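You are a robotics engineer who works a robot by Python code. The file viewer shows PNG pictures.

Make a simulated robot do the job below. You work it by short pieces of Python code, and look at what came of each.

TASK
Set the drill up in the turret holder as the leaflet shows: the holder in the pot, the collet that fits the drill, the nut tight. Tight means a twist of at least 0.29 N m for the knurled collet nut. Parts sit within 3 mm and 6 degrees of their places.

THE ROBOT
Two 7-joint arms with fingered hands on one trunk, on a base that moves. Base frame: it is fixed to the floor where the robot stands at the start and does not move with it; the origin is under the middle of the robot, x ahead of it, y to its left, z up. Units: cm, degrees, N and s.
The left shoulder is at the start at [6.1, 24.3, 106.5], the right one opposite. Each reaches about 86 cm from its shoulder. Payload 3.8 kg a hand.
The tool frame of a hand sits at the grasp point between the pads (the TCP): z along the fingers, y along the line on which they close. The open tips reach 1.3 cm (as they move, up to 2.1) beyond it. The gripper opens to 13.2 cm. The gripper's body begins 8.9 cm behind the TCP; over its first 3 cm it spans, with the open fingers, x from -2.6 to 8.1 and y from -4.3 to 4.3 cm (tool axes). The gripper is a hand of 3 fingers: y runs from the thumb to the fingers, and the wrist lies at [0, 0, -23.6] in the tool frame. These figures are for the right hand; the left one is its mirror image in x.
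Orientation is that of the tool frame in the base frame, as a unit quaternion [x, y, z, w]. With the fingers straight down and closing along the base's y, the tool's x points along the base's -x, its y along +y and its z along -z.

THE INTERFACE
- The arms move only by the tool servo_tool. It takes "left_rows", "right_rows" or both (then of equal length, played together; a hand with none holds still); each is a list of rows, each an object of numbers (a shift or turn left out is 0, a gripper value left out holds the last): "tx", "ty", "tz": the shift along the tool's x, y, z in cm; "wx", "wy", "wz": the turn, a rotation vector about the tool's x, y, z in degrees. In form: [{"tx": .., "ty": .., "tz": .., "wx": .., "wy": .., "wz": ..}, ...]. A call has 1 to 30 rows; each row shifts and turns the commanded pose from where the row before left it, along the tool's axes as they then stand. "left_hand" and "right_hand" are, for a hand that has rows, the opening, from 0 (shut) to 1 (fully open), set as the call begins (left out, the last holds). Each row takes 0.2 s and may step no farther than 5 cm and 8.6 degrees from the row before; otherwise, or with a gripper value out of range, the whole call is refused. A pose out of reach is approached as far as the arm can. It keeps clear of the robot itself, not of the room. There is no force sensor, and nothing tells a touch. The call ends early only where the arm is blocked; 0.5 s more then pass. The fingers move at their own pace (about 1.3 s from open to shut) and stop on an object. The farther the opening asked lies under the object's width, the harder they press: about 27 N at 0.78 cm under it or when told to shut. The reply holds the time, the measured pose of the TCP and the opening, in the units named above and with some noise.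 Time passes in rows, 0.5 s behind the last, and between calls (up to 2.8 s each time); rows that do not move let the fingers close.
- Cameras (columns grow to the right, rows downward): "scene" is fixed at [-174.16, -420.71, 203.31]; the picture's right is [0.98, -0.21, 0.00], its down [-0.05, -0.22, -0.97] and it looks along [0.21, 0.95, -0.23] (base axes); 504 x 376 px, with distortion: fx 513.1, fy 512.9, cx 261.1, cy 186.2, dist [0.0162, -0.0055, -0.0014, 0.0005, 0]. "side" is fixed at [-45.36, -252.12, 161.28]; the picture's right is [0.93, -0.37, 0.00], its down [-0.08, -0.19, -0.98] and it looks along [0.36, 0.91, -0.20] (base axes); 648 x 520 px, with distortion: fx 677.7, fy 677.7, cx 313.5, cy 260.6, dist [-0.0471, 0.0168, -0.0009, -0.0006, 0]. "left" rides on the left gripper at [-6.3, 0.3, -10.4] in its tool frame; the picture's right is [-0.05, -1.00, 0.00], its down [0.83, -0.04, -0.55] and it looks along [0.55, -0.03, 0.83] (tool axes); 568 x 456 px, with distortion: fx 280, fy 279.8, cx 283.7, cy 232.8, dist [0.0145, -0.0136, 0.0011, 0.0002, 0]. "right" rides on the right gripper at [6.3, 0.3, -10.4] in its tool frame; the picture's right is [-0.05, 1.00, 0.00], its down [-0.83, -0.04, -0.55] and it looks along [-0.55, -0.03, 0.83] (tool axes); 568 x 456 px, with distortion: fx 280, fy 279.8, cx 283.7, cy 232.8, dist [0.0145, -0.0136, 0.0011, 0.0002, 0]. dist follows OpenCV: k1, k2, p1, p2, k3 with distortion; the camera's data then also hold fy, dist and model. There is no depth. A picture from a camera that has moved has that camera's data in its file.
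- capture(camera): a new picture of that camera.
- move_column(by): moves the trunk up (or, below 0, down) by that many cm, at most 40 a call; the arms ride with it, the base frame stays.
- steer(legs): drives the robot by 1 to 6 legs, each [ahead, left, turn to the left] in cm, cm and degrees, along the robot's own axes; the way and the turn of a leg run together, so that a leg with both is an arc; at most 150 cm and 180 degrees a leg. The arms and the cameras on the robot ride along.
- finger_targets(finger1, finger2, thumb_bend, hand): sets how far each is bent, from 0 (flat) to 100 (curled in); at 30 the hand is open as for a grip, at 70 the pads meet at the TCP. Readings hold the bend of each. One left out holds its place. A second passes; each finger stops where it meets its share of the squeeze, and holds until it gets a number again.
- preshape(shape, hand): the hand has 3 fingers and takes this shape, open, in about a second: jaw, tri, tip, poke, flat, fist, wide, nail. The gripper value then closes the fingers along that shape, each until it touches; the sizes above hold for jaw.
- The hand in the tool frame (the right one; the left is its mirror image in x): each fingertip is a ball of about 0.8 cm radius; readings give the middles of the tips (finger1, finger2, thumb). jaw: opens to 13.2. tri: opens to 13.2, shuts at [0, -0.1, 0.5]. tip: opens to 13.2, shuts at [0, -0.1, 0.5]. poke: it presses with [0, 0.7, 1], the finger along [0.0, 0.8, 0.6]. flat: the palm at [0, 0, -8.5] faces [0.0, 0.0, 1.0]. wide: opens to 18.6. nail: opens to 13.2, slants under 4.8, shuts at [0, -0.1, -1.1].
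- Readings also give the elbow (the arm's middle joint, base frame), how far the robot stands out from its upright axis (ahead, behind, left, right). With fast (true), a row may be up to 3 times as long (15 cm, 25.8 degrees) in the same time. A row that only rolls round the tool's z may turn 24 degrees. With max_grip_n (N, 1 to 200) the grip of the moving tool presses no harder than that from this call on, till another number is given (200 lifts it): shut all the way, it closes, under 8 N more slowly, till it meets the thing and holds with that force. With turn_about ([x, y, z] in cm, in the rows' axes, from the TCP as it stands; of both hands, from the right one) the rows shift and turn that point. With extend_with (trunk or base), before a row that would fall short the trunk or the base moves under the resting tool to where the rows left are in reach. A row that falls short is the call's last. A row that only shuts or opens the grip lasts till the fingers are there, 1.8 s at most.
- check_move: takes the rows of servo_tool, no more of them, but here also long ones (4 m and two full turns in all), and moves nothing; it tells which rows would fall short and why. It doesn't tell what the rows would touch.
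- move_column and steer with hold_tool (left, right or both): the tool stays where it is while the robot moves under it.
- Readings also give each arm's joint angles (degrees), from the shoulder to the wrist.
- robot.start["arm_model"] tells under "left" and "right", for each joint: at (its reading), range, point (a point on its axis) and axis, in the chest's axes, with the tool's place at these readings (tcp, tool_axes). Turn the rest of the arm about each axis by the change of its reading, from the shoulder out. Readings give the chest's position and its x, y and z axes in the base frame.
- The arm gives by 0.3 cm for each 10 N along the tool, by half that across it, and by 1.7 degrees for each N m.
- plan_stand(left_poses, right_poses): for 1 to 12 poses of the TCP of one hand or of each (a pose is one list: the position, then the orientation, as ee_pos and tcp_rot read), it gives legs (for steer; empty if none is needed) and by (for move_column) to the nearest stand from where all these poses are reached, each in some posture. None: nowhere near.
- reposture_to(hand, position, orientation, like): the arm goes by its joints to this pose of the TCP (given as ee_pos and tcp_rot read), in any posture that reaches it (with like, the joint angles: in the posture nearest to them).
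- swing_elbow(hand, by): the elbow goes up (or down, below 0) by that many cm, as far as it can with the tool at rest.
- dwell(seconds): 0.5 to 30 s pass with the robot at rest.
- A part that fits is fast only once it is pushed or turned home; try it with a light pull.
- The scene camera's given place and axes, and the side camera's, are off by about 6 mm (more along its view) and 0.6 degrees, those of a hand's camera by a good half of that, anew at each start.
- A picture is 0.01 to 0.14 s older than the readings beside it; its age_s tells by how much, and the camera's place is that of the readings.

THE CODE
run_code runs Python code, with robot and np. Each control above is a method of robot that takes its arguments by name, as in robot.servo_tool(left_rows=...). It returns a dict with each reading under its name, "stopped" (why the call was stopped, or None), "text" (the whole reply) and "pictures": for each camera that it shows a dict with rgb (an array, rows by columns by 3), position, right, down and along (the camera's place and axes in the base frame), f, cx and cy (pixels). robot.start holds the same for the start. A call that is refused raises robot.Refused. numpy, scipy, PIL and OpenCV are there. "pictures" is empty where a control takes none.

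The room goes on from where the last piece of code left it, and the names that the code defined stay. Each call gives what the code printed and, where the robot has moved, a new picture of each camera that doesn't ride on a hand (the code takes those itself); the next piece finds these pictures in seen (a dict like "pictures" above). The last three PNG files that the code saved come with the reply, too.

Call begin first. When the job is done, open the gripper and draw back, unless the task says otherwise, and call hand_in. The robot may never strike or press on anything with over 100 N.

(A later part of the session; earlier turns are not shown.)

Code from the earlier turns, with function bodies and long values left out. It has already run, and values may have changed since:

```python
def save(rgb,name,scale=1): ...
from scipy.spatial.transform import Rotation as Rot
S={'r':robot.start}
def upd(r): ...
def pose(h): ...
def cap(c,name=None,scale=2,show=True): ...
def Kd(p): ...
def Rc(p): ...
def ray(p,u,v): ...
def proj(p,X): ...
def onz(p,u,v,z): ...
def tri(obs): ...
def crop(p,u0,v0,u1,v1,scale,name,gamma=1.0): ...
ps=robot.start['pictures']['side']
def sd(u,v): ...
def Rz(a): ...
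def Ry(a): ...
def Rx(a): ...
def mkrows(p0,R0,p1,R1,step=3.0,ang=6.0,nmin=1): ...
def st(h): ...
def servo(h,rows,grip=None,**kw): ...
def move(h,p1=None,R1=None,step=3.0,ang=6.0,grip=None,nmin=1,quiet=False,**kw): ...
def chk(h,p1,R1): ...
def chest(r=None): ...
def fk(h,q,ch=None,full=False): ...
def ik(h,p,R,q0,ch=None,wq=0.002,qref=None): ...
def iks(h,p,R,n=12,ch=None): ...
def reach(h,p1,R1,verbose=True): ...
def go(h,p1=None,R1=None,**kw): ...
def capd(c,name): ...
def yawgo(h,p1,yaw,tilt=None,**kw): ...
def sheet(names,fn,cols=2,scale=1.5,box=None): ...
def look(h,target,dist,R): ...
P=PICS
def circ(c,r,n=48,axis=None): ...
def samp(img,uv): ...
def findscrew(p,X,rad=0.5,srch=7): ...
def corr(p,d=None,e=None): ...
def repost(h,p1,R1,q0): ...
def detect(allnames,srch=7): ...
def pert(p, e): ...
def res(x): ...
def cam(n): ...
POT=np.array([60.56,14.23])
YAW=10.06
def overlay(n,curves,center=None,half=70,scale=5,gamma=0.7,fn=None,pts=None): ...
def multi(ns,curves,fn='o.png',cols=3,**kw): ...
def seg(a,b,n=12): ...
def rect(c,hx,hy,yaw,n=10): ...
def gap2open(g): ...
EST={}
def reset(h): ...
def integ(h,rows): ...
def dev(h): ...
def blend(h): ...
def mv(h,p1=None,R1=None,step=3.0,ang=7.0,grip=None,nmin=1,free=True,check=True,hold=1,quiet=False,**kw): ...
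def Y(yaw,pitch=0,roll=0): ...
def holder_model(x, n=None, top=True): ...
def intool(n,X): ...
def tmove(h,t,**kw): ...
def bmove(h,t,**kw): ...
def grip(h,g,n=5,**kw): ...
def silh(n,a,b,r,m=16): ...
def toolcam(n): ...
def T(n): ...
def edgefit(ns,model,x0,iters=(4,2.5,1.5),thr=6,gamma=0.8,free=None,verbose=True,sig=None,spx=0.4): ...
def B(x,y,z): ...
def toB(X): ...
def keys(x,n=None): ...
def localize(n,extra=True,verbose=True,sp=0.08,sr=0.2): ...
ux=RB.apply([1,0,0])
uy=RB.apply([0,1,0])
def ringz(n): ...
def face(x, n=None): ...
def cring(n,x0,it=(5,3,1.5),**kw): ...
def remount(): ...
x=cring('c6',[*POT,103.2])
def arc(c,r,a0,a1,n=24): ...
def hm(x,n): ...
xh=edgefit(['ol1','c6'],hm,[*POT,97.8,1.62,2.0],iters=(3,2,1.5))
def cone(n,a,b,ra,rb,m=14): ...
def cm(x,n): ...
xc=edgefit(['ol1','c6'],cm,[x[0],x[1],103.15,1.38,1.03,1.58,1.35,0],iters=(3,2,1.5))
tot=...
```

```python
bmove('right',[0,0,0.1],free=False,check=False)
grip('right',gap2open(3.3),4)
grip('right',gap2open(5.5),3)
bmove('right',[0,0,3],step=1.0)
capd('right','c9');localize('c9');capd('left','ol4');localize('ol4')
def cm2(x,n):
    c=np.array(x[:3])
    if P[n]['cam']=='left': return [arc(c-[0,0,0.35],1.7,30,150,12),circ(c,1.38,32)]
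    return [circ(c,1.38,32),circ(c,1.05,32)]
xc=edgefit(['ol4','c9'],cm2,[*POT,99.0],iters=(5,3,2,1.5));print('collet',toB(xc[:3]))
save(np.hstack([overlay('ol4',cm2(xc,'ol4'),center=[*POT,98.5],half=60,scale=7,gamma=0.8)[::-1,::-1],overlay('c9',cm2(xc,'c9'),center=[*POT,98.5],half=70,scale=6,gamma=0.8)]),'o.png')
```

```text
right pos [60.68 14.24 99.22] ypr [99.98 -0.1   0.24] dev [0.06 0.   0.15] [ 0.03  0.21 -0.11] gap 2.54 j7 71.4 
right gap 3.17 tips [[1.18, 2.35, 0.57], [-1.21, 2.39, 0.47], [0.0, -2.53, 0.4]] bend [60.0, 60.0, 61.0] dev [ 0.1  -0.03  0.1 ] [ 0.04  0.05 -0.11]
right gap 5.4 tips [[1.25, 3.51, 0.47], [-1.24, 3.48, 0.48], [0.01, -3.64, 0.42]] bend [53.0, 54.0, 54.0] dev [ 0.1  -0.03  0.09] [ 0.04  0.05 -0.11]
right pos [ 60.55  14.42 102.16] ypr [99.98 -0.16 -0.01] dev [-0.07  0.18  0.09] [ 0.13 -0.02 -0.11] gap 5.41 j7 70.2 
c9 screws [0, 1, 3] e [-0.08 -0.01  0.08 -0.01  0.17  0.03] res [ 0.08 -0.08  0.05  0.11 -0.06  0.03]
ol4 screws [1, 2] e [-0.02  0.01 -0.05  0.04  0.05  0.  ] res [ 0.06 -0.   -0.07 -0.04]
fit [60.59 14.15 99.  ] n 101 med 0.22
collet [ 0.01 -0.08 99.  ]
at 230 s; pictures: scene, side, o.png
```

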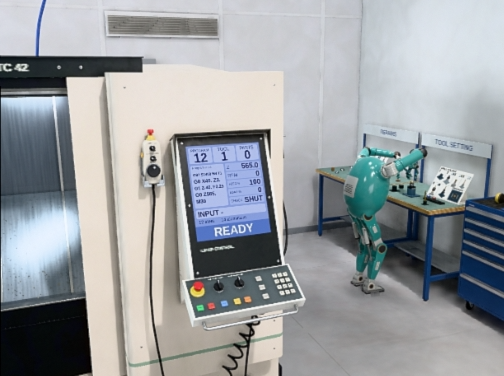

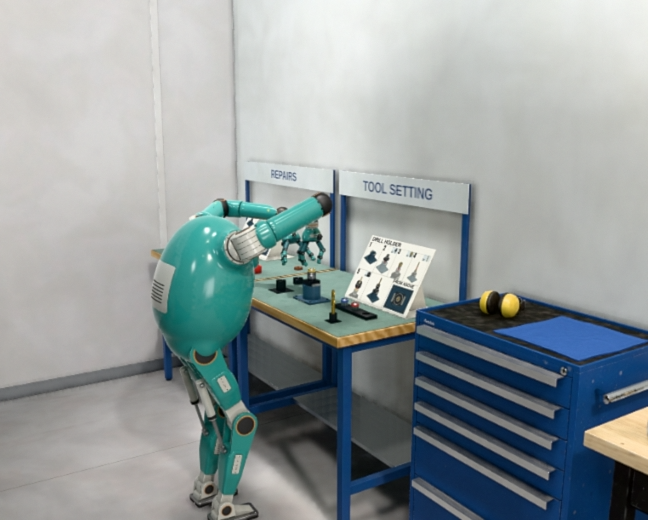

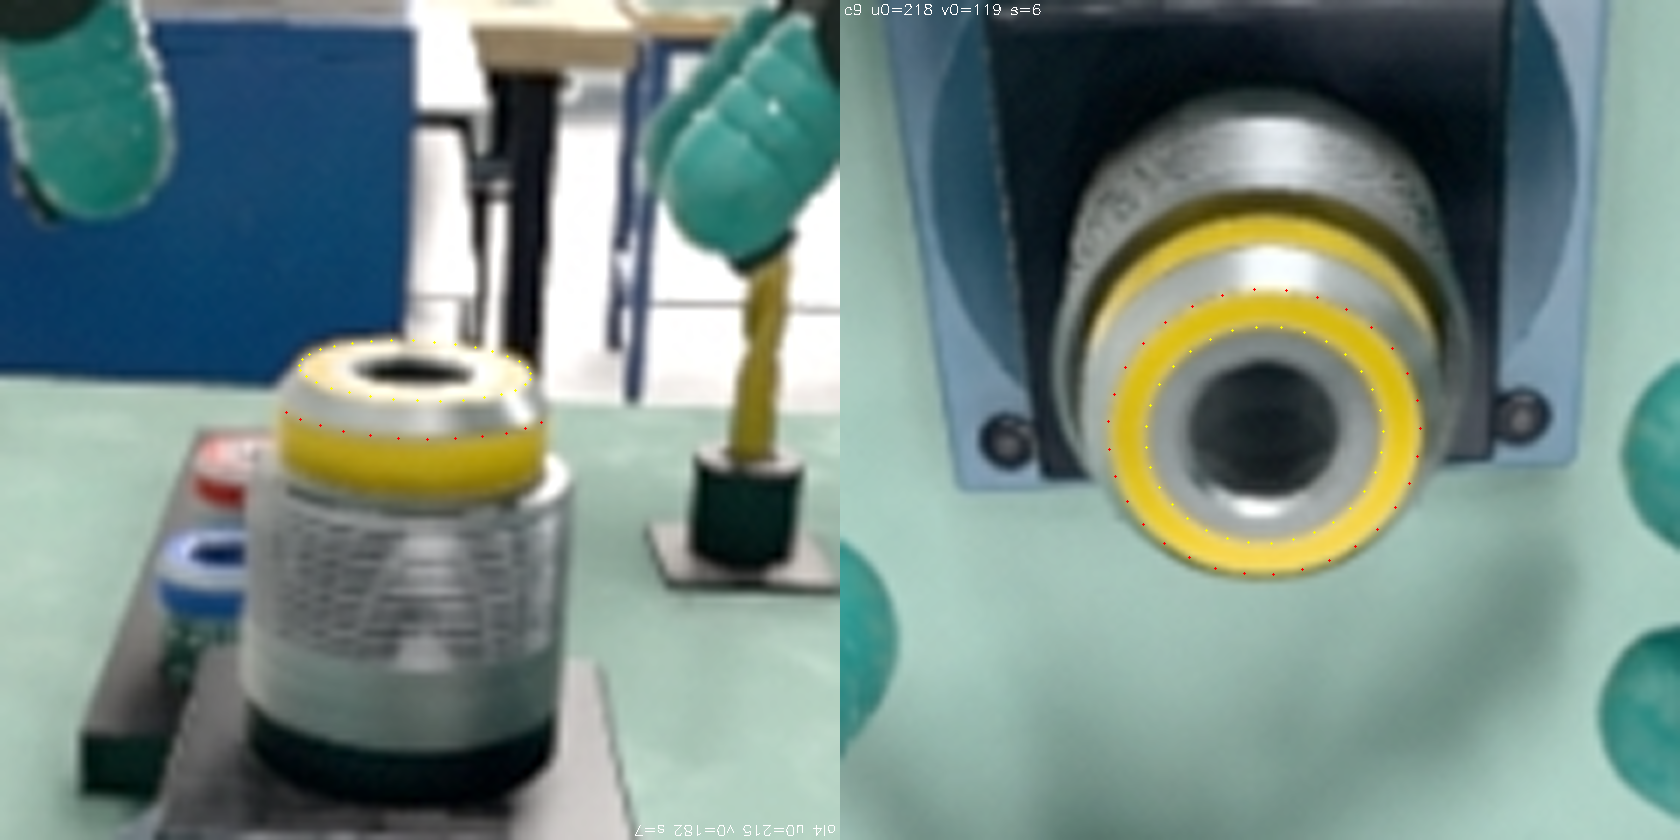

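```python
blend('right')
grip('right',0.0,6,max_grip_n=5)
e=EST['right']
mv('right',[xc[0],xc[1],100.9],step=0.5,free=False)
for i in range(6):
    bmove('right',[0,0,-0.2],free=False,check=False)
    if dev('right')[0][2]>0.36: break
capd('left','ol5');localize('ol5')
bmove('right',[0,0,2.5],step=1,free=False)
grip('right',gap2open(8),4)
capd('right','c10');localize('c10');capd('left','ol6');localize('ol6')
xc=edgefit(['ol6','c10'],cm2,[*POT,99.0],iters=(5,3,2,1.5));print('collet',toB(xc[:3]))
save(np.hstack([overlay(n,cm2(xc,n),center=[*POT,98.5],half=60,scale=7,gamma=0.8)[::-1,::-1] for n in ['ol5','ol6']]),'o.png')
```

```text
right gap 0.0 tips [[1.21, 0.61, 0.59], [-1.21, 0.59, 0.56], [0.02, -0.29, 0.43]] bend [71.0, 71.0, 70.0] dev [ 0.11 -0.02 -0.03] [ 0.    0.04 -0.06]
right pos [ 60.68  14.2  100.88] ypr [99.98 -0.09  0.07] dev [ 0.09  0.05 -0.02] [ 0.    0.04 -0.06] gap 0.0 j7 70.7 
right pos [ 60.85  14.19 100.79] ypr [99.98 -0.09  0.07] dev [0.26 0.04 0.09] [ 0.    0.04 -0.06] gap 0.0 j7 70.6 
right pos [ 60.7   14.25 100.62] ypr [99.98 -0.09  0.07] dev [0.11 0.1  0.12] [ 0.    0.04 -0.06] gap 0.0 j7 70.7 
right pos [ 60.67  14.11 100.32] ypr [99.98 -0.09  0.07] dev [ 0.08 -0.04  0.02] [ 0.    0.04 -0.06] gap 0.0 j7 70.8 
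right pos [ 60.68  14.12 100.3 ] ypr [99.98 -0.16 -0.01] dev [ 0.09 -0.03  0.2 ] [ 0.09 -0.03 -0.06] gap 0.0 j7 70.8 
right pos [ 60.68  14.12 100.3 ] ypr [99.98 -0.16 -0.01] dev [ 0.09 -0.03  0.4 ] [ 0.09 -0.03 -0.06] gap 0.0 j7 70.8 
ol5 screws [1, 2] e [-0.03  0.02 -0.02  0.05  0.07 -0.  ] res [-0.02  0.   -0.   -0.03]
right pos [ 60.67  14.26 102.46] ypr [99.98 -0.16 -0.01] dev [0.08 0.11 0.06] [ 0.09 -0.03 -0.06] gap 0.0 j7 70.1 
right gap 7.9 tips [[1.22, 4.81, 0.46], [-1.23, 4.79, 0.55], [-0.01, -4.86, 0.39]] bend [46.0, 46.0, 46.0] dev [0.08 0.1  0.02] [ 0.    0.04 -0.06]
c10 screws [0, 1, 2, 3] e [ 0.05 -0.07 -0.   -0.12 -0.07 -0.01] res [-0.14  0.22  0.31  0.02 -0.05 -0.11 -0.09 -0.2 ]
ol6 screws [1, 2] e [-0.02  0.01 -0.05  0.04  0.03 -0.02] res [ 0.06 -0.02 -0.07 -0.02]
fit [60.52 14.19 99.01] n 101 med 0.22
collet [-0.04 -0.03 99.01]
at 240 s; pictures: scene, side, o.png
```

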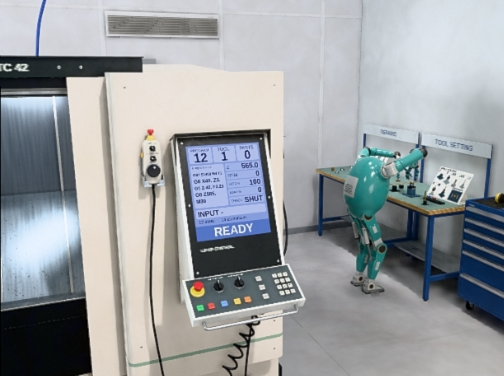

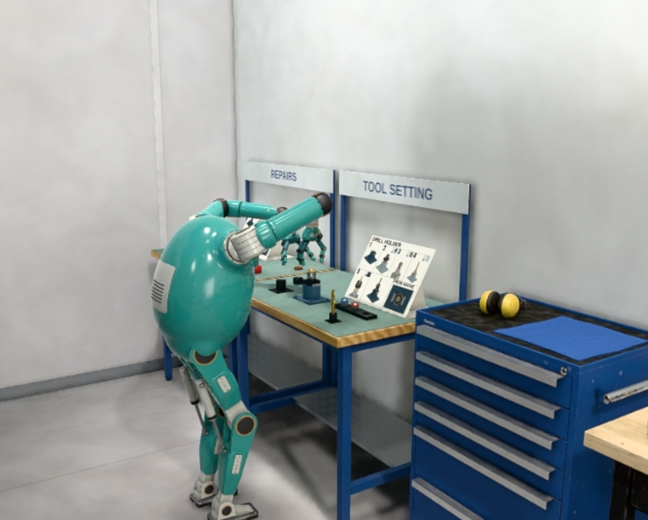

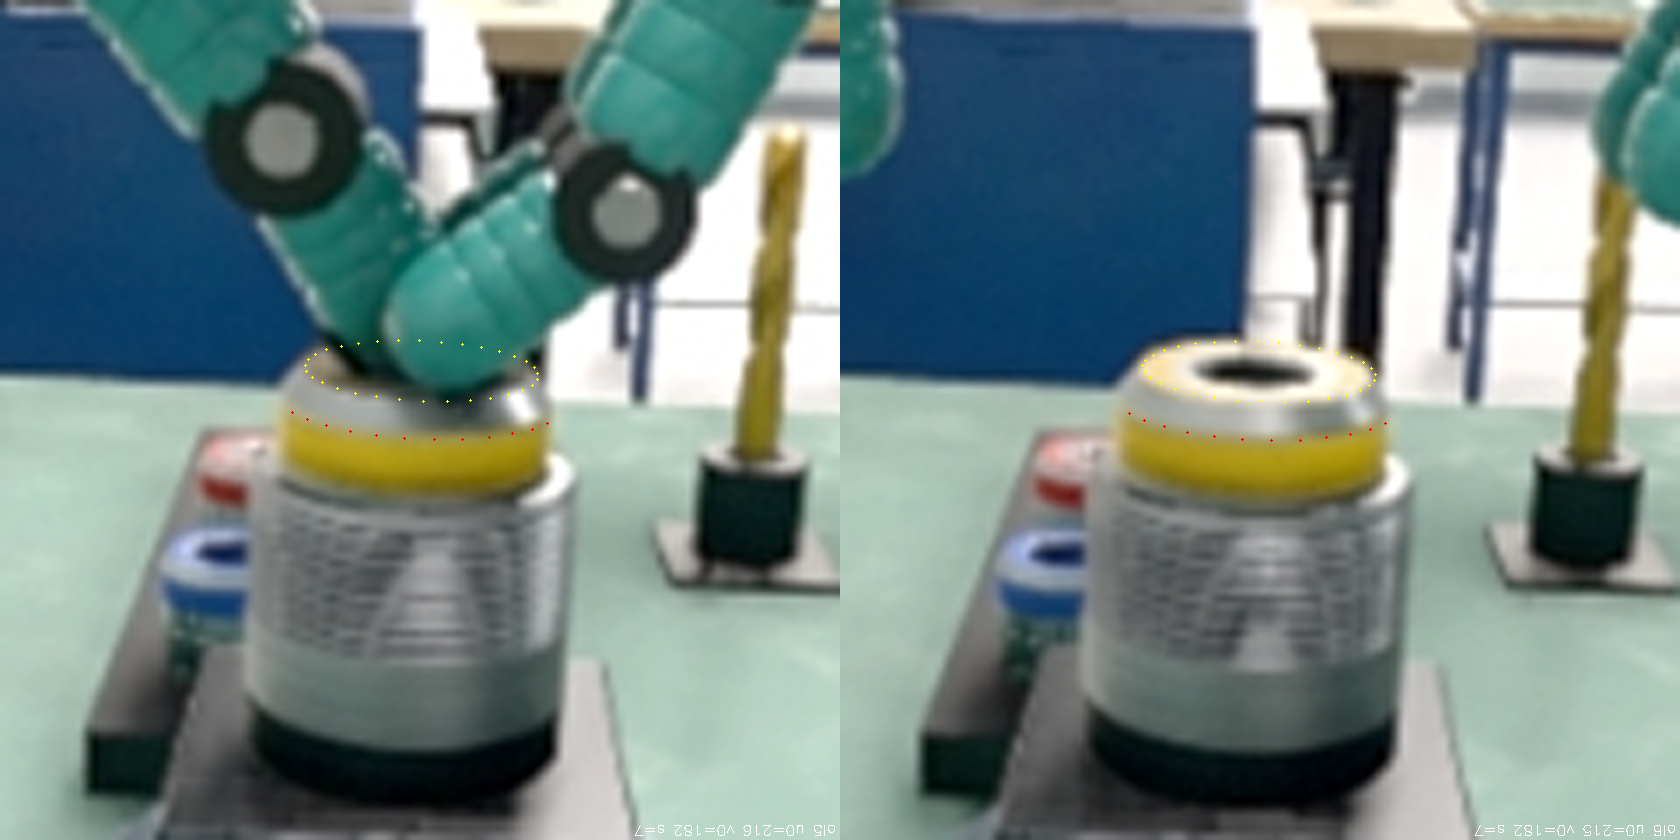

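```python
COLC=np.array([60.55,14.17,99.0])
def SIDE(phi): return Y(phi+180,90)
print(SIDE(55).apply(np.eye(3)))
qc=np.array(S['r']['right_joint angles'])
for phi in [35,55,75,100]:
    print('phi',phi)
    for pp in [[56.3,-19,94],[60.5,14.2,109]]:
        for q in iks('right',np.array(pp),SIDE(phi),8):
            pts=fk('right',q,full=True)[2];print('  ',pp,q,'elbow',pts[3],'wrist',pts[5])
# cabinet corner
print(tri([(ps,417,310),(robot.start['pictures']['scene'],466,200)]))
print(S['r']['text'])
```

```text
[[ 0.    0.    1.  ]
 [ 0.82 -0.57  0.  ]
 [ 0.57  0.82 -0.  ]]
phi 35
   [56.3, -19, 94] [-27.31  70.51  -5.46 132.6   75.36  25.64  64.38] elbow [ 17.1  -50.43 107.47] wrist [ 36.94 -32.55  94.  ]
   [56.3, -19, 94] [ -20.12   18.74   20.94  133.04  -81.35   34.1  -154.91] elbow [  7.39 -32.87  89.43] wrist [ 36.95 -32.55  94.  ]
   [56.3, -19, 94] [ -23.17   28.41   15.85  132.85  -73.2    23.49 -159.93] elbow [  7.49 -37.48  92.33] wrist [ 36.95 -32.55  94.  ]
   [56.3, -19, 94] [-27.91  60.22   0.48 132.56  60.25  15.4   76.3 ] elbow [ 13.59 -48.54 103.66] wrist [ 36.94 -32.54  94.  ]
   [56.3, -19, 94] [ -27.39   69.86   -5.01  132.58 -105.33  -24.95 -115.11] elbow [ 16.86 -50.34 107.23] wrist [ 36.95 -32.55  94.  ]
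   [56.3, -19, 94] [ -18.44   88.63  -23.44  133.15  -93.32  -45.3  -120.97] elbow [ 24.73 -51.38 113.77] wrist [ 36.95 -32.55  94.  ]
   [60.5, 14.2, 109] [ 52.    29.49 -48.46 138.84 160.93  74.73 -34.77] elbow [ 46.01 -24.67  93.85] wrist [ 41.14   0.65 109.01]
   [60.5, 14.2, 109] [ 17.73 -23.   -22.86 136.96  -6.47 -57.44  73.03] elbow [22.24 -4.6  86.42] wrist [ 41.14   0.66 109.  ]
   [60.5, 14.2, 109] [  98.11   46.69  -92.89  139.82  -14.25  -90.47 -164.87] elbow [ 55.38 -24.26 117.48] wrist [ 41.15   0.65 109.  ]
phi 55
   [56.3, -19, 94] [ -1.77  98.97 -39.24 120.68  58.04  51.02  93.32] elbow [ 29.5  -50.45 117.94] wrist [ 42.74 -38.35  94.  ]
   [56.3, -19, 94] [ -12.21   28.22   25.77  120.07  -62.05   54.74 -164.28] elbow [ 13.17 -37.24  89.72] wrist [ 42.75 -38.35  94.  ]
   [56.3, -19, 94] [-13.44  94.33 -24.02 120.01  52.63  46.3   97.76] elbow [ 27.27 -51.03 116.23] wrist [ 42.74 -38.35  94.  ]
   [56.3, -19, 94] [  -4.71   98.17  -35.59  120.52 -122.85  -50.12  -85.89] elbow [ 29.08 -50.57 117.64] wrist [ 42.75 -38.35  94.01]
   [60.5, 14.2, 109] [ 73.15  59.9  -67.9  137.63 164.    47.49   0.65] elbow [ 50.6  -34.82 110.05] wrist [ 46.94  -5.15 109.  ]
   [60.5, 14.2, 109] [  40.11   30.83  -28.36  136.2  -164.     47.55  -61.69] elbow [ 41.43 -28.37  90.98] wrist [ 46.95  -5.15 109.01]
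   [60.5, 14.2, 109] [ 30.54   4.06 -13.51 135.6   27.98 -59.36  82.93] elbow [ 33.38 -16.91  85.08] wrist [ 46.94  -5.15 109.  ]
   [60.5, 14.2, 109] [  86.94   62.65  -83.61  137.83  -23.03  -51.42 -164.84] elbow [ 51.89 -33.87 115.76] wrist [ 46.95  -5.15 109.  ]
phi 75
   [56.3, -19, 94] [ 12.5   95.05 -44.45 105.7   27.48  59.55 123.51] elbow [ 31.37 -50.05 115.75] wrist [ 50.18 -41.82  94.  ]
   [56.3, -19, 94] [  -2.53   39.37   22.05  104.83  -49.86   72.81 -170.62] elbow [ 20.39 -41.06  91.51] wrist [ 50.18 -41.82  94.  ]
   [56.3, -19, 94] [  13.81   95.42  -46.14  105.78 -151.92  -59.79  -57.02] elbow [ 31.55 -49.99 115.93] wrist [ 50.18 -41.82  94.01]
   [60.5, 14.2, 109] [ 78.51  68.58 -72.95 126.49 129.39  14.47  41.44] elbow [ 49.41 -37.61 114.43] wrist [ 54.38  -8.62 109.  ]
   [60.5, 14.2, 109] [  49.55   51.24  -34.6   125.37 -119.81   19.86  -83.3 ] elbow [ 45.54 -35.75 100.04] wrist [ 54.39  -8.62 109.01]
   [60.5, 14.2, 109] [ 41.23  35.83 -20.21 124.88  67.6  -36.64  79.44] elbow [ 42.44 -30.84  92.93] wrist [ 54.38  -8.62 109.  ]
   [60.5, 14.2, 109] [  81.5    69.13  -76.65  126.51  -54.81  -16.25 -133.41] elbow [ 49.62 -37.42 115.52] wrist [ 54.39  -8.62 109.  ]
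phi 100
   [56.3, -19, 94] [ 35.96  85.12 -55.99  85.87   3.87  81.96 143.77] elbow [ 36.75 -47.7  111.5 ] wrist [ 60.4  -42.27  94.  ]
   [56.3, -19, 94] [  15.94   42.98   15.98   84.77  -48.01  100.71 -172.  ] elbow [ 30.64 -39.93  92.16] wrist [ 60.4  -42.27  94.  ]
   [56.3, -19, 94] [  62.65   88.16  -93.88   86.37 -164.    -84.02  -48.23] elbow [ 40.23 -46.1  115.77] wrist [ 60.4  -42.27  94.01]
   [60.5, 14.2, 109] [ 94.7   65.33 -90.97 104.3   30.77  36.67 144.52] elbow [ 51.72 -34.04 119.26] wrist [ 64.6   -9.07 109.  ]
   [60.5, 14.2, 109] [  50.76   36.49  -19.85  102.82  -62.6    53.35 -142.95] elbow [ 46.53 -29.19  96.22] wrist [ 64.6   -9.07 109.  ]
   [60.5, 14.2, 109] [ 88.66  65.07 -82.65 104.28  21.88  34.59 151.79] elbow [ 51.44 -34.69 117.08] wrist [ 64.6   -9.07 109.  ]
   [60.5, 14.2, 109] [  93.18   65.32  -88.85  104.32 -151.39  -36.08  -33.7 ] elbow [ 51.65 -34.22 118.72] wrist [ 64.6   -9.07 109.01]
(array([  41.2 , -108.3 ,  112.91]), [1.38, 1.38])
time_s: 240.4
left_ee_pos: [58.89, 25.15, 101.19]
left_tcp_rot: [0.724, -0.609, 0.248, 0.208]
left_finger_gap: 13.17
left_shape: jaw
left_bend: [30.0, 30.0, 29.0]
left_fingertips: [[-1.2, 7.38, 0.55], [1.19, 7.38, 0.6], [0.05, -7.52, 0.48]]
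left_joint angles: [94.2, 76.2, -75.1, 104.8, -53.8, 58.1, 39.9]
left_elbow: [31.73, 56.09, 121.8]
right_ee_pos: [60.67, 14.25, 102.42]
right_tcp_rot: [0.766, -0.643, -0.001, 0.0]
right_finger_gap: 7.9
right_shape: jaw
right_bend: [46.0, 46.0, 46.0]
right_fingertips: [[1.22, 4.81, 0.46], [-1.23, 4.79, 0.55], [-0.01, -4.86, 0.39]]
right_joint angles: [125.0, 35.6, -93.9, 84.6, -64.3, 79.0, 70.1]
right_elbow: [53.04, -14.22, 130.57]
trunk travel left (down, up): [-45.5, 2.6]
robot x, y, heading: [14.37, 4.27, 10.2]
stands out: [55.8, 28.0, 55.3, 31.9]
chest position: [15.13, 4.34, 115.9]
chest axes: [[0.9551, 0.168, -0.2441], [-0.1733, 0.9849, 0.0], [0.2404, 0.0423, 0.9698]]
at 240 s; pictures: none, as the robot has not moved
```

```python
def sim(h,wps,q=None,n=6):
    q=np.array(S['r'][h+'_joint angles']) if q is None else np.array(q,float)
    P0,R0=fk(h,q);R0=Rot.from_matrix(R0)
    for p1,R1 in wps:
        p1=np.array(p1,float);rv=(R0.inv()*R1).as_rotvec();emax=0
        for i in range(1,n+1):
            q,e=ik(h,P0+(p1-P0)*i/n,R0*Rot.from_rotvec(rv*i/n),q,wq=0.01);emax=max(emax,e)
        print(p1,q,'err',round(emax,2),'elbow',fk(h,q,full=True)[2][3]);P0,R0=p1,R1
    return q
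def chkpath(h,wps):
    p0,R0=pose(h);rows=[]
    for p1,R1 in wps:
        rows+=mkrows(p0,R0,p1,R1,30,45);p0,R0=np.array(p1,float),R1
    r=robot.check_move(**{h+'_rows':rows});print(len(rows),r['text'])
PH=70
d=Rz(PH).apply([1,0,0])
D0=np.array([56.3,-19.0,94.])
wps=[([58,-5,112],Y(150)),([54,-22,112],Y(PH+180)),([54,-24,108],Y(PH+180,45)),(D0-6*d+[0,0,10],SIDE(PH)),(D0-6*d,SIDE(PH)),(D0,SIDE(PH)),(D0+[0,0,15],SIDE(PH)),([60.5,14.2,109],SIDE(PH)),([60.5,14.2,103],SIDE(PH))]
sim('right',wps);chkpath('right',wps)
print(onz(ps,338,337,85),onz(ps,417,312,100),onz(ps,417,312,95))
print(tri([(ps,417,312),(cam('r1'),568-985/2,456-385/2)]))
```

```text
[ 58.  -5. 112.] [126.01  70.4  -83.77 108.88 -61.31  92.88  15.3 ] err 0.0 elbow [ 47.97 -33.02 132.71]
[ 54. -22. 112.] [ 115.91  101.02  -74.2   121.34  -61.41  100.73 -101.29] err 0.01 elbow [ 36.73 -45.4  128.7 ]
[ 54. -24. 108.] [ 114.77  133.03  -98.42  125.6   -41.42   60.2  -144.95] err 0.01 elbow [ 20.05 -49.53 124.02]
[ 54.25 -24.64 104.  ] [ 153.73  147.   -146.04  111.09  -22.8    61.85 -172.  ] err 5.78 elbow [ 19.52 -48.98 110.64]
[ 54.25 -24.64  94.  ] [ 146.44  147.   -147.    114.85  -28.83   56.53 -172.  ] err 11.23 elbow [ 17.69 -49.04 111.87]
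[ 56.3 -19.   94. ] [ 143.93  147.   -147.    124.58  -30.42   45.77 -172.  ] err 11.41 elbow [ 17.1  -49.04 112.35]
[ 56.3 -19.  109. ] [ 156.12  147.   -147.    120.79  -21.87   49.94 -172.  ] err 9.74 elbow [ 20.15 -48.92 110.22]
[ 60.5  14.2 109. ] [ 115.56   65.04 -118.31  129.72  -57.43  -42.93 -118.91] err 10.52 elbow [ 51.24 -31.92 126.93]
[ 60.5  14.2 103. ] [ 107.22   59.96 -119.69  125.42  -63.44  -48.02 -119.69] err 0.0 elbow [ 53.   -30.45 122.77]
14 right hand would fall short: row 8, 9, 10, 11, 12, 13, 14 (row 8: joint 2, 7 at its end (1 is at the shoulder); short by 1.5 cm and 16.0 degrees; another posture of the arm reaches the last pose; with extend_with the robot looks for a place from which the rows are in reach)
right fingertips at the last pose, as now bent (base frame): [[65.2, 12.9, 104.2], [65.2, 12.9, 101.8], [56.1, 16.1, 103.0]]
[ 49.36 -39.07  85.  ] [ 65.25 -66.73 100.  ] [ 74.28 -51.6   95.  ]
(array([ 82.87, -40.95,  97.15]), [6.08, 6.08])
at 240 s; pictures: scene, side
```

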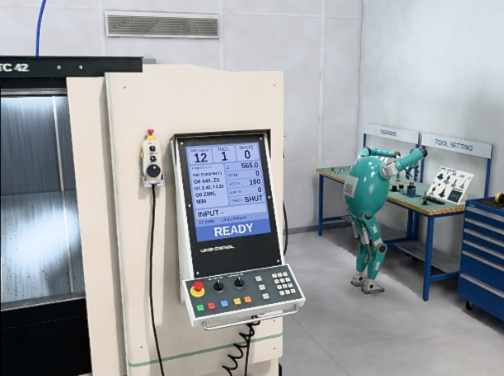

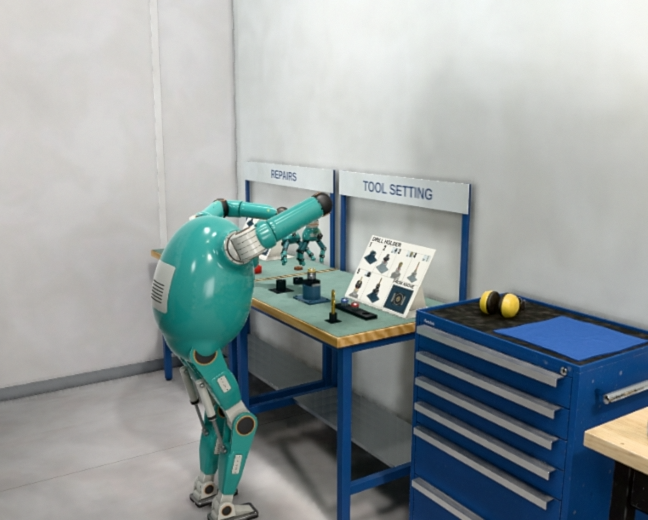

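```python
PH=70
Ru=Y(85,-90)
for sgn in (1,-1):
    print('sgn',sgn)
    wps=[([61,0,114],Y(90)),([62,-2,114],Y(85,-45)),([60,-8,114],Ru),([60,-8,114],Ru*Rz(90*sgn)),([60,-8,114],Ru*Rz(179.9*sgn)),(D0-6*d+[0,0,14],SIDE(PH)),(D0-6*d,SIDE(PH)),(D0,SIDE(PH)),(D0+[0,0,15],SIDE(PH)),([60.5,14.2,109],SIDE(PH)),([60.5,14.2,103],SIDE(PH))]
    sim('right',wps);chkpath('right',wps)
```

```text
sgn 1
[ 61.   0. 114.] [133.97  60.09 -93.15  95.71 -57.24  90.49  70.69] err 0.0 elbow [ 48.82 -27.25 135.77]
[ 62.  -2. 114.] [115.85  90.08 -85.22 112.88 -43.8   52.86  53.99] err 0.0 elbow [ 42.08 -42.08 128.76]
[ 60.  -8. 114.] [ 84.62 105.14 -85.77 118.19  27.82  48.22 -29.72] err 0.01 elbow [ 35.   -47.48 124.68]
[ 60.  -8. 114.] [ 89.27 105.16 -90.88 118.23  28.17  48.43  59.66] err 0.01 elbow [ 35.05 -47.4  124.9 ]
[ 60.  -8. 114.] [ 93.92 105.14 -95.93 118.22  28.47  48.64 149.05] err 0.01 elbow [ 35.09 -47.32 125.12]
[ 54.25 -24.64 108.  ] [  83.61  125.96 -111.32  117.17   29.75   66.17  133.97] err 0.0 elbow [ 23.42 -48.85 127.33]
[ 54.25 -24.64  94.  ] [  73.38  102.48 -124.67  104.5    41.99   75.35  106.79] err 0.0 elbow [ 34.57 -48.36 121.54]
[ 56.3 -19.   94. ] [  76.08   98.83 -122.32  110.08   46.69   66.42  103.67] err 0.0 elbow [ 36.57 -47.65 120.79]
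[ 56.3 -19.  109. ] [  86.46  122.44 -107.8   123.67   33.78   54.87  132.93] err 0.0 elbow [ 25.42 -48.99 126.73]
[ 60.5  14.2 109. ] [ 105.11   68.03 -105.53  130.    125.81   35.93   53.54] err 0.04 elbow [ 50.99 -34.22 123.34]
[ 60.5  14.2 103. ] [  96.97   63.39 -106.98  125.72  117.57   39.86   54.23] err 0.0 elbow [ 52.2  -33.17 119.17]
16 every row is in reach
right fingertips at the last pose, as now bent (base frame): [[65.2, 12.9, 104.2], [65.2, 12.9, 101.8], [56.1, 16.1, 103.0]]
sgn -1
[ 61.   0. 114.] [133.97  60.09 -93.15  95.71 -57.24  90.49  70.69] err 0.0 elbow [ 48.82 -27.25 135.77]
[ 62.  -2. 114.] [115.85  90.08 -85.22 112.88 -43.8   52.86  53.99] err 0.0 elbow [ 42.08 -42.08 128.76]
[ 60.  -8. 114.] [ 84.62 105.14 -85.77 118.19  27.82  48.22 -29.72] err 0.01 elbow [ 35.   -47.48 124.68]
[ 60.  -8. 114.] [  79.82  105.09  -80.53  118.16   27.5    48.01 -119.15] err 0.01 elbow [ 34.95 -47.56 124.45]
[ 60.  -8. 114.] [  19.82   83.28   -2.26  115.54  -11.07   43.79 -172.  ] err 0.14 elbow [ 33.78 -48.97 111.46]
[ 54.25 -24.64 108.  ] [ -23.54   62.73   37.79  114.86  -21.66   59.27 -172.  ] err 0.01 elbow [ 16.52 -49.71 105.33]
[ 54.25 -24.64  94.  ] [  -8.58   37.71   30.52  103.47  -47.71   76.95 -172.  ] err 0.01 elbow [ 16.84 -41.26  92.08]
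[ 56.3 -19.   94. ] [  -4.9    35.95   24.18  108.78  -53.17   69.02 -168.59] err 0.0 elbow [ 18.52 -39.97  90.7 ]
[ 56.3 -19.  109. ] [  -3.43   49.23   35.75  121.67  -47.37   60.69 -146.63] err 0.0 elbow [ 21.57 -45.15  96.  ]
[ 60.5  14.2 109. ] [  38.49   29.65  -17.74  128.24 -124.51   42.07  -94.6 ] err 0.03 elbow [ 40.8  -28.49  90.56]
[ 60.5  14.2 103. ] [  32.44   31.    -22.6   124.15 -120.97   32.74 -104.45] err 0.0 elbow [ 37.79 -30.2   89.3 ]
15 every row is in reach
right fingertips at the last pose, as now bent (base frame): [[65.2, 12.9, 104.2], [65.2, 12.9, 101.8], [56.1, 16.1, 103.0]]
at 240 s; pictures: scene, side
```

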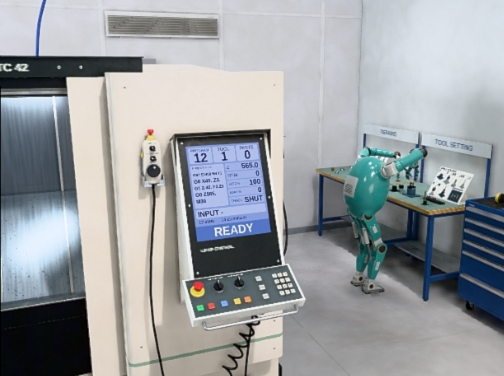

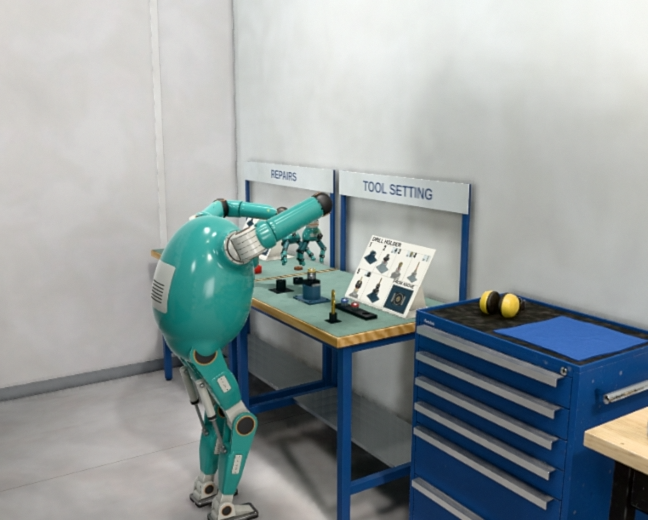

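```python
grip('right',1.0,3)
mv('right',[*POT,104],Y(160));capd('right','c11');localize('c11')
mv('right',[*POT,104],Y(40));capd('right','c12');localize('c12')
mv('right',[*POT,106],Y(100))
for ns in [['c11'],['c12'],['c10'],['c9'],['ol6'],['c9','c10','c11','c12','ol6','ol4']]:
    xc=edgefit(ns,cm2,[*POT,99.0],iters=(3,2,1.5),free=[0,1] if len(ns)==1 else None,verbose=False);print(ns,toB(xc))
COLC=xc.copy()
grip('right',gap2open(6),3)
wps=[([61,0,114],Y(90)),([62,-2,114],Y(85,-45)),([60,-8,114],Ru),([60,-8,114],Ru*Rz(90)),([60,-8,114],Ru*Rz(179.9)),(D0-7*d+[0,0,14],SIDE(PH))]
for p1,R1 in wps: mv('right',p1,R1)
st('right');print(S['r']['right_elbow'])
p=capd('right','d0');save(p['rgb'],'a.png',2)
```

```text
right gap 13.19 tips [[1.15, 7.51, 0.47], [-1.2, 7.45, 0.49], [-0.05, -7.53, 0.53]] bend [29.0, 29.0, 29.0] dev [0.08 0.1  0.02] [ 0.    0.04 -0.06]
right pos [ 60.65  14.16 104.02] ypr [159.96  -0.11   0.02] dev [ 0.09 -0.07  0.02] [ 0.02  0.11 -0.04] gap 13.19 j7 11.5 
c11 screws [0, 2, 3] e [ 0.03  0.03 -0.03  0.01 -0.03 -0.05] res [ 0.09  0.03  0.03 -0.15 -0.14  0.08]
right pos [ 60.57  14.23 103.97] ypr [39.88 -0.07 -0.15] dev [ 0.01  0.   -0.03] [-0.07 -0.15 -0.12] gap 13.19 j7 126.9 
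c12 screws [0, 1, 3] e [-0.06 -0.04 -0.04 -0.1   0.1   0.02] res [ 0.04 -0.02 -0.06 -0.06  0.02  0.  ]
right pos [ 60.67  14.15 106.14] ypr [100.14  -0.03   0.32] dev [ 0.11 -0.08  0.14] [-0.03  0.32  0.14] gap 13.19 j7 68.4 
['c11'] [-0.03 -0.04 99.  ]
['c12'] [ 0.03 -0.   99.  ]
['c10'] [-0.04 -0.03 99.  ]
['c9'] [ 0.01 -0.08 99.  ]
['ol6'] [ 0.02 -0.1  99.  ]
['c9', 'c10', 'c11', 'c12', 'ol6', 'ol4'] [-0.01 -0.04 99.02]
right gap 5.96 tips [[1.18, 3.79, 0.53], [-1.23, 3.77, 0.45], [0.01, -3.89, 0.39]] bend [52.0, 52.0, 52.0] dev [ 0.05 -0.02  0.03] [-0.07 -0.15 -0.12]
right pos [ 61.05  -0.02 113.98] ypr [89.84 -0.16 -0.32] dev [ 0.05 -0.02 -0.02] [ 0.16 -0.32 -0.16] gap 5.98 j7 71.0 
right pos [ 61.9   -1.9  114.04] ypr [ 85.05 -44.95   0.29] dev [-0.1   0.1   0.04] [-0.03  0.21  0.26] gap 5.98 j7 54.8 
right pos [ 60.02  -7.99 114.07] ypr [ 87.42 -89.77  -2.58] dev [0.02 0.01 0.07] [-0.23  0.01 -0.16] gap 5.98 j7 -28.3 
right pos [ 60.1   -8.01 114.  ] ypr [-5.02  0.18 90.4 ] dev [ 0.1  -0.01  0.  ] [ 0.41  0.14 -0.02] gap 5.98 j7 60.7 
right pos [ 60.05  -7.98 113.97] ypr [-20.9   89.64  74.03] dev [ 0.05  0.02 -0.03] [-0.12 -0.24  0.07] gap 5.98 j7 149.3 
right pos [ 53.78 -25.64 108.04] ypr [-55.11  89.92  55.11] dev [-0.13 -0.06  0.04] [-0.07 -0.05 -0.22] gap 5.98 j7 129.9 
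right pos [ 53.78 -25.64 108.04] ypr [-55.11  89.92  55.11] gap 5.98 q [  68.8  124.1 -101.8  115.6   33.6   69.7  129.9] t 268.0 stopped None
[24.46, -48.5, 129.23]
at 269 s; pictures: scene, side, a.png
```

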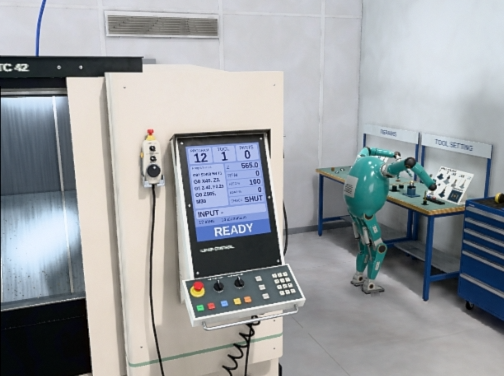

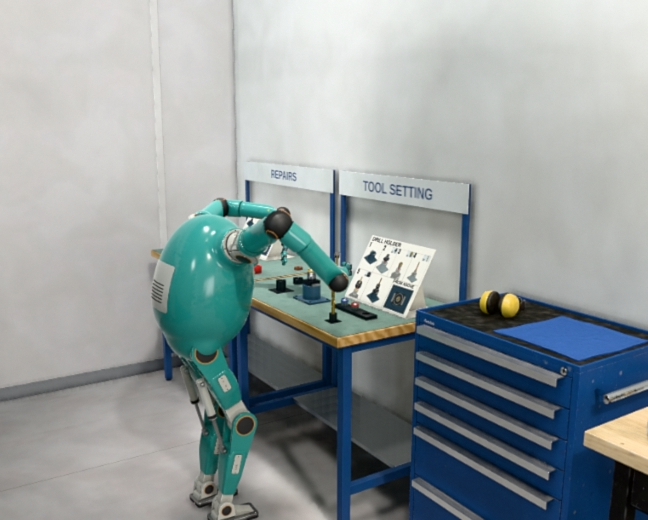

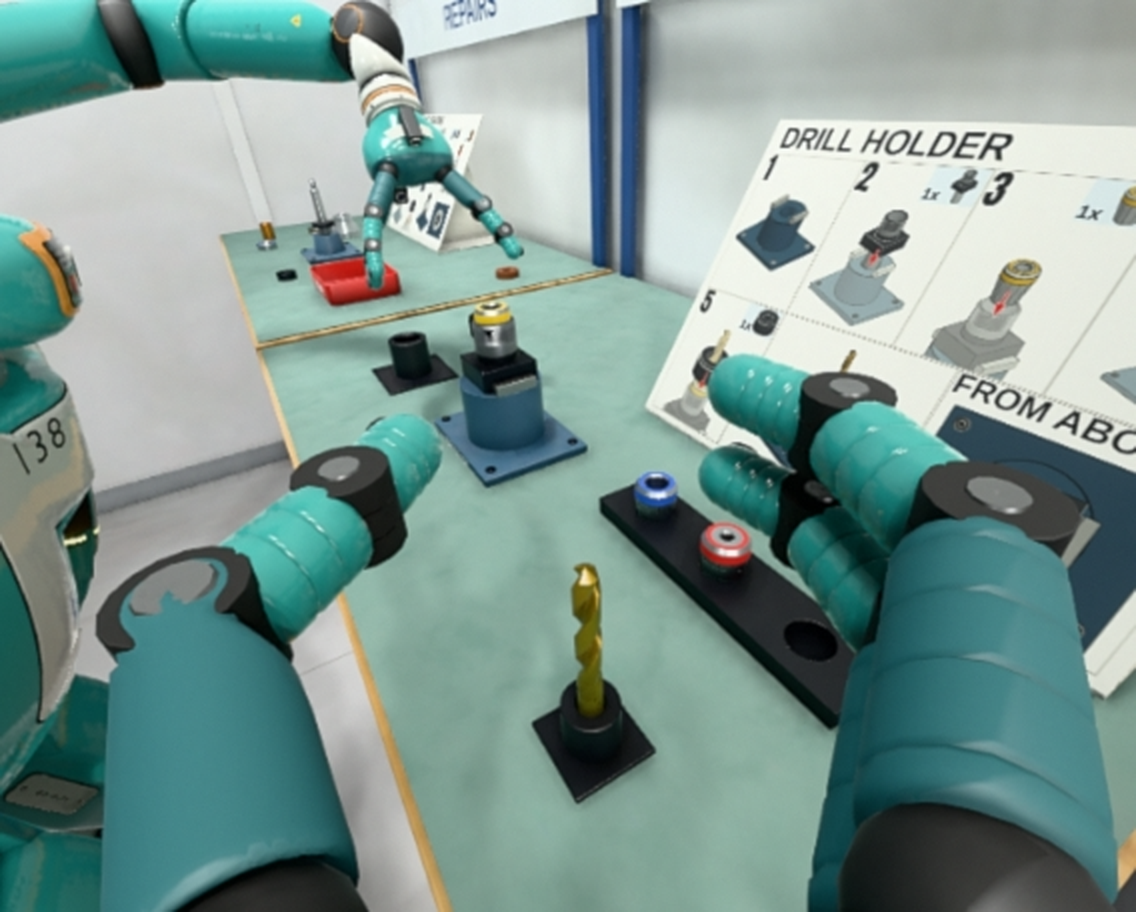

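```python
def hd(phi): return Rz(phi).apply([1,0,0])
mv('right',D0-7*d+[0,0,1],SIDE(PH))
capd('right','d1')
mv('right',D0-5*hd(105)+[0,0,1],SIDE(105))
capd('right','d2')
mv('right',D0-5*hd(45)+[0,0,1],SIDE(45))
capd('right','d3')
mv('right',D0-4*d,SIDE(PH))
capd('right','d4')
dm=lambda x,n:silh(n,[x[0],x[1],89.0],[x[2],x[3],96.8],x[4],40)
dd=edgefit(['d1','d2','d3','d4'],dm,[56.3,-19,56.35,-19,0.62],iters=(5,3,2,1.5))
multi(['d1','d2','d3','d4'],[],center=[56.3,-19,93],cols=4,half=105,scale=2)
save(np.hstack([overlay(n,dm(dd,n),center=[56.3,-19,93.5],half=110,scale=3.5)[:,170:600] for n in ['d1','d2','d3','d4']]),'o.png')
```

```text
right pos [ 53.98 -25.49  95.06] ypr [-55.11  89.92  55.11] dev [0.07 0.09 0.06] [-0.07 -0.05 -0.22] gap 5.98 j7 109.6 
right pos [ 57.56 -23.99  94.97] ypr [-37.33  89.92  37.33] dev [-0.03 -0.16 -0.03] [-0.05 -0.06  0.34] gap 5.98 j7 131.6 
right pos [ 52.9  -22.53  94.91] ypr [-67.46  89.84  67.46] dev [ 0.14  0.01 -0.09] [-0.15 -0.06  0.08] gap 5.98 j7 76.7 
right pos [ 54.87 -22.82  93.99] ypr [-99.91  89.89   9.91] dev [-0.06 -0.06 -0.01] [-0.11  0.02  0.19] gap 5.98 j7 107.1 
fit [ 56.26 -19.16  56.26 -19.18   0.62] n 232 med 0.36
at 277 s; pictures: scene, side, o.png
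```

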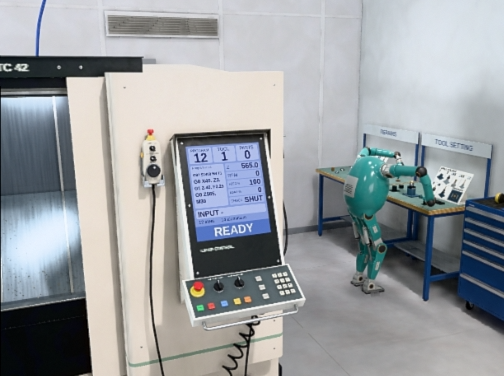

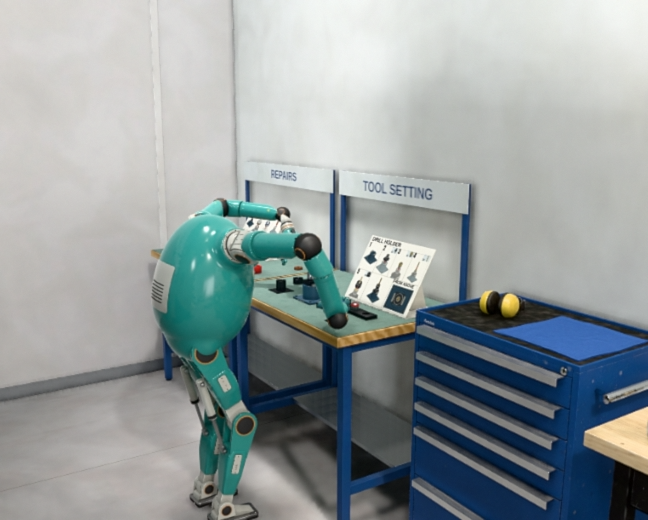

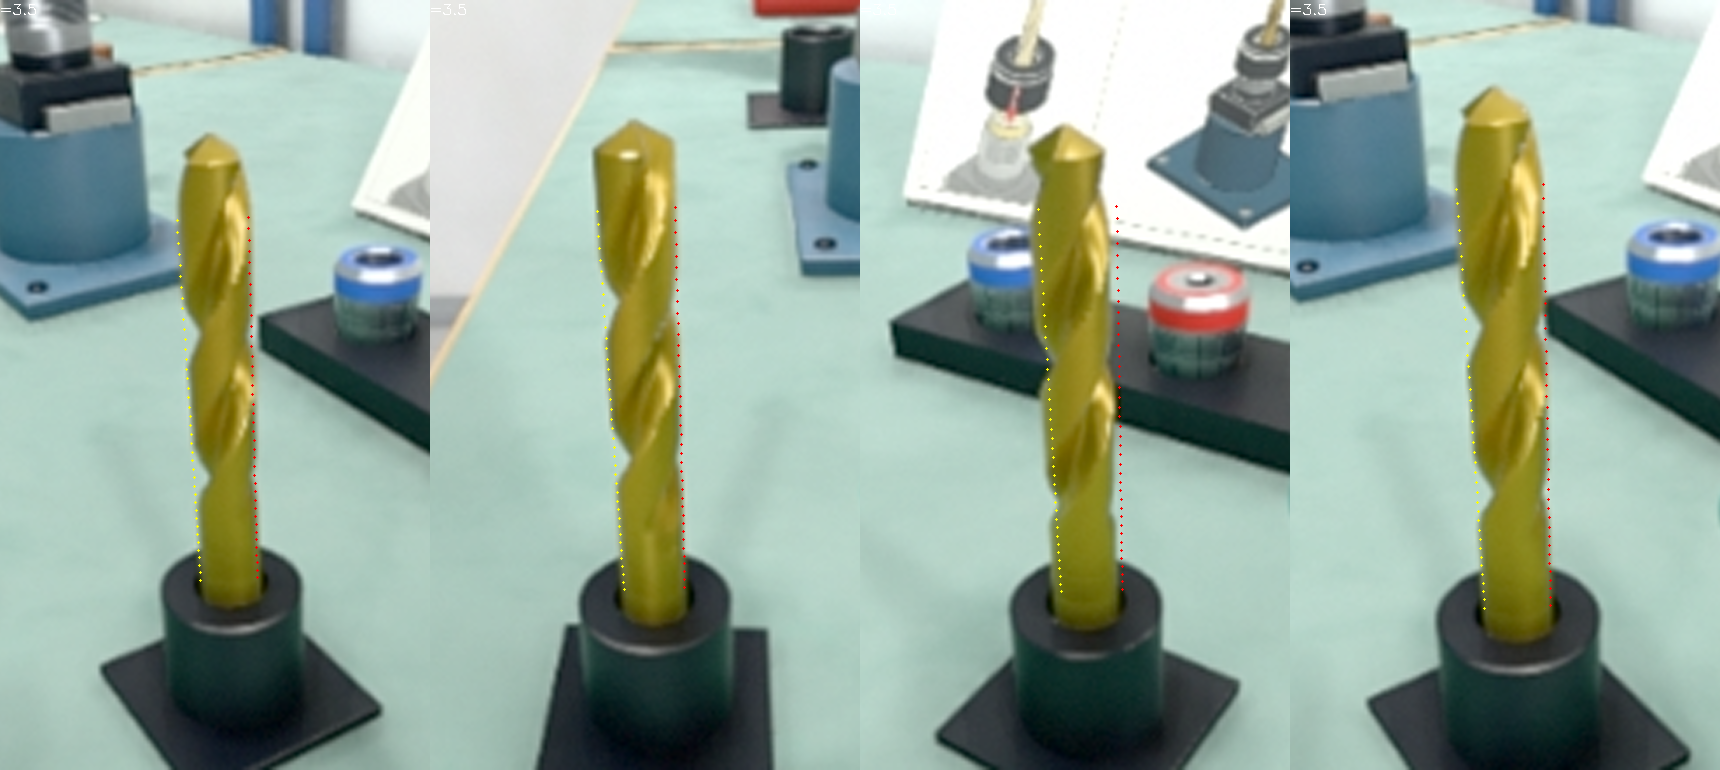

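```python
DRL=np.array([56.28,-19.05,94.0])
mv('right',DRL-0.42*d,SIDE(PH),step=1.0)
grip('right',gap2open(3.0),3)
capd('right','d5')
def dmT(x,n):  # drill in the tool frame: y,z at x=0 ; slopes; radius
    a=np.array([-4.8,x[0]-4.8*x[2],x[1]-4.8*x[3]]);b=np.array([3.0,x[0]+3*x[2],x[1]+3*x[3]])
    return silh(n,a,b,x[4],40)
xd=edgefit([T('d5')],dmT,[0,0.42,0,0,0.62],free=[0,1,2],iters=(6,4,2,1.5))
xs=edgefit([T('d5')],lambda x,n:[circ(x[:3],x[3],32,axis=[1,0,0])],[88.4-94,xd[0],0.42,1.57],free=[1,2,3],iters=(5,3,2,1.5),gamma=0.5)
save(overlay('T_d5',dmT(xd,'T_d5')+[circ(xs[:3],xs[3],32,axis=[1,0,0])],center=[0,0,0.4],half=150,scale=3.3),'o.png')
```

```text
solution.py:74: UserWarning: Gimbal lock detected. Setting third angle to zero since it is not possible to uniquely determine all angles.
right pos [ 56.   -19.35  94.18] ypr [-109.92   90.      0.  ] dev [-0.14  0.09  0.18] [ 0.   -0.    0.08] gap 5.98 j7 105.4 
right gap 3.02 tips [[1.24, 2.28, 0.56], [-1.2, 2.25, 0.51], [0.0, -2.49, 0.43]] bend [61.0, 61.0, 61.0] dev [-0.08  0.02  0.1 ] [-0.07 -0.05 -0.24]
fit [0.15 0.12 0.   0.   0.62] n 67 med 0.26
fit [-5.6   0.14  0.17  1.56] n 27 med 0.13
at 281 s; pictures: scene, side, o.png
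```

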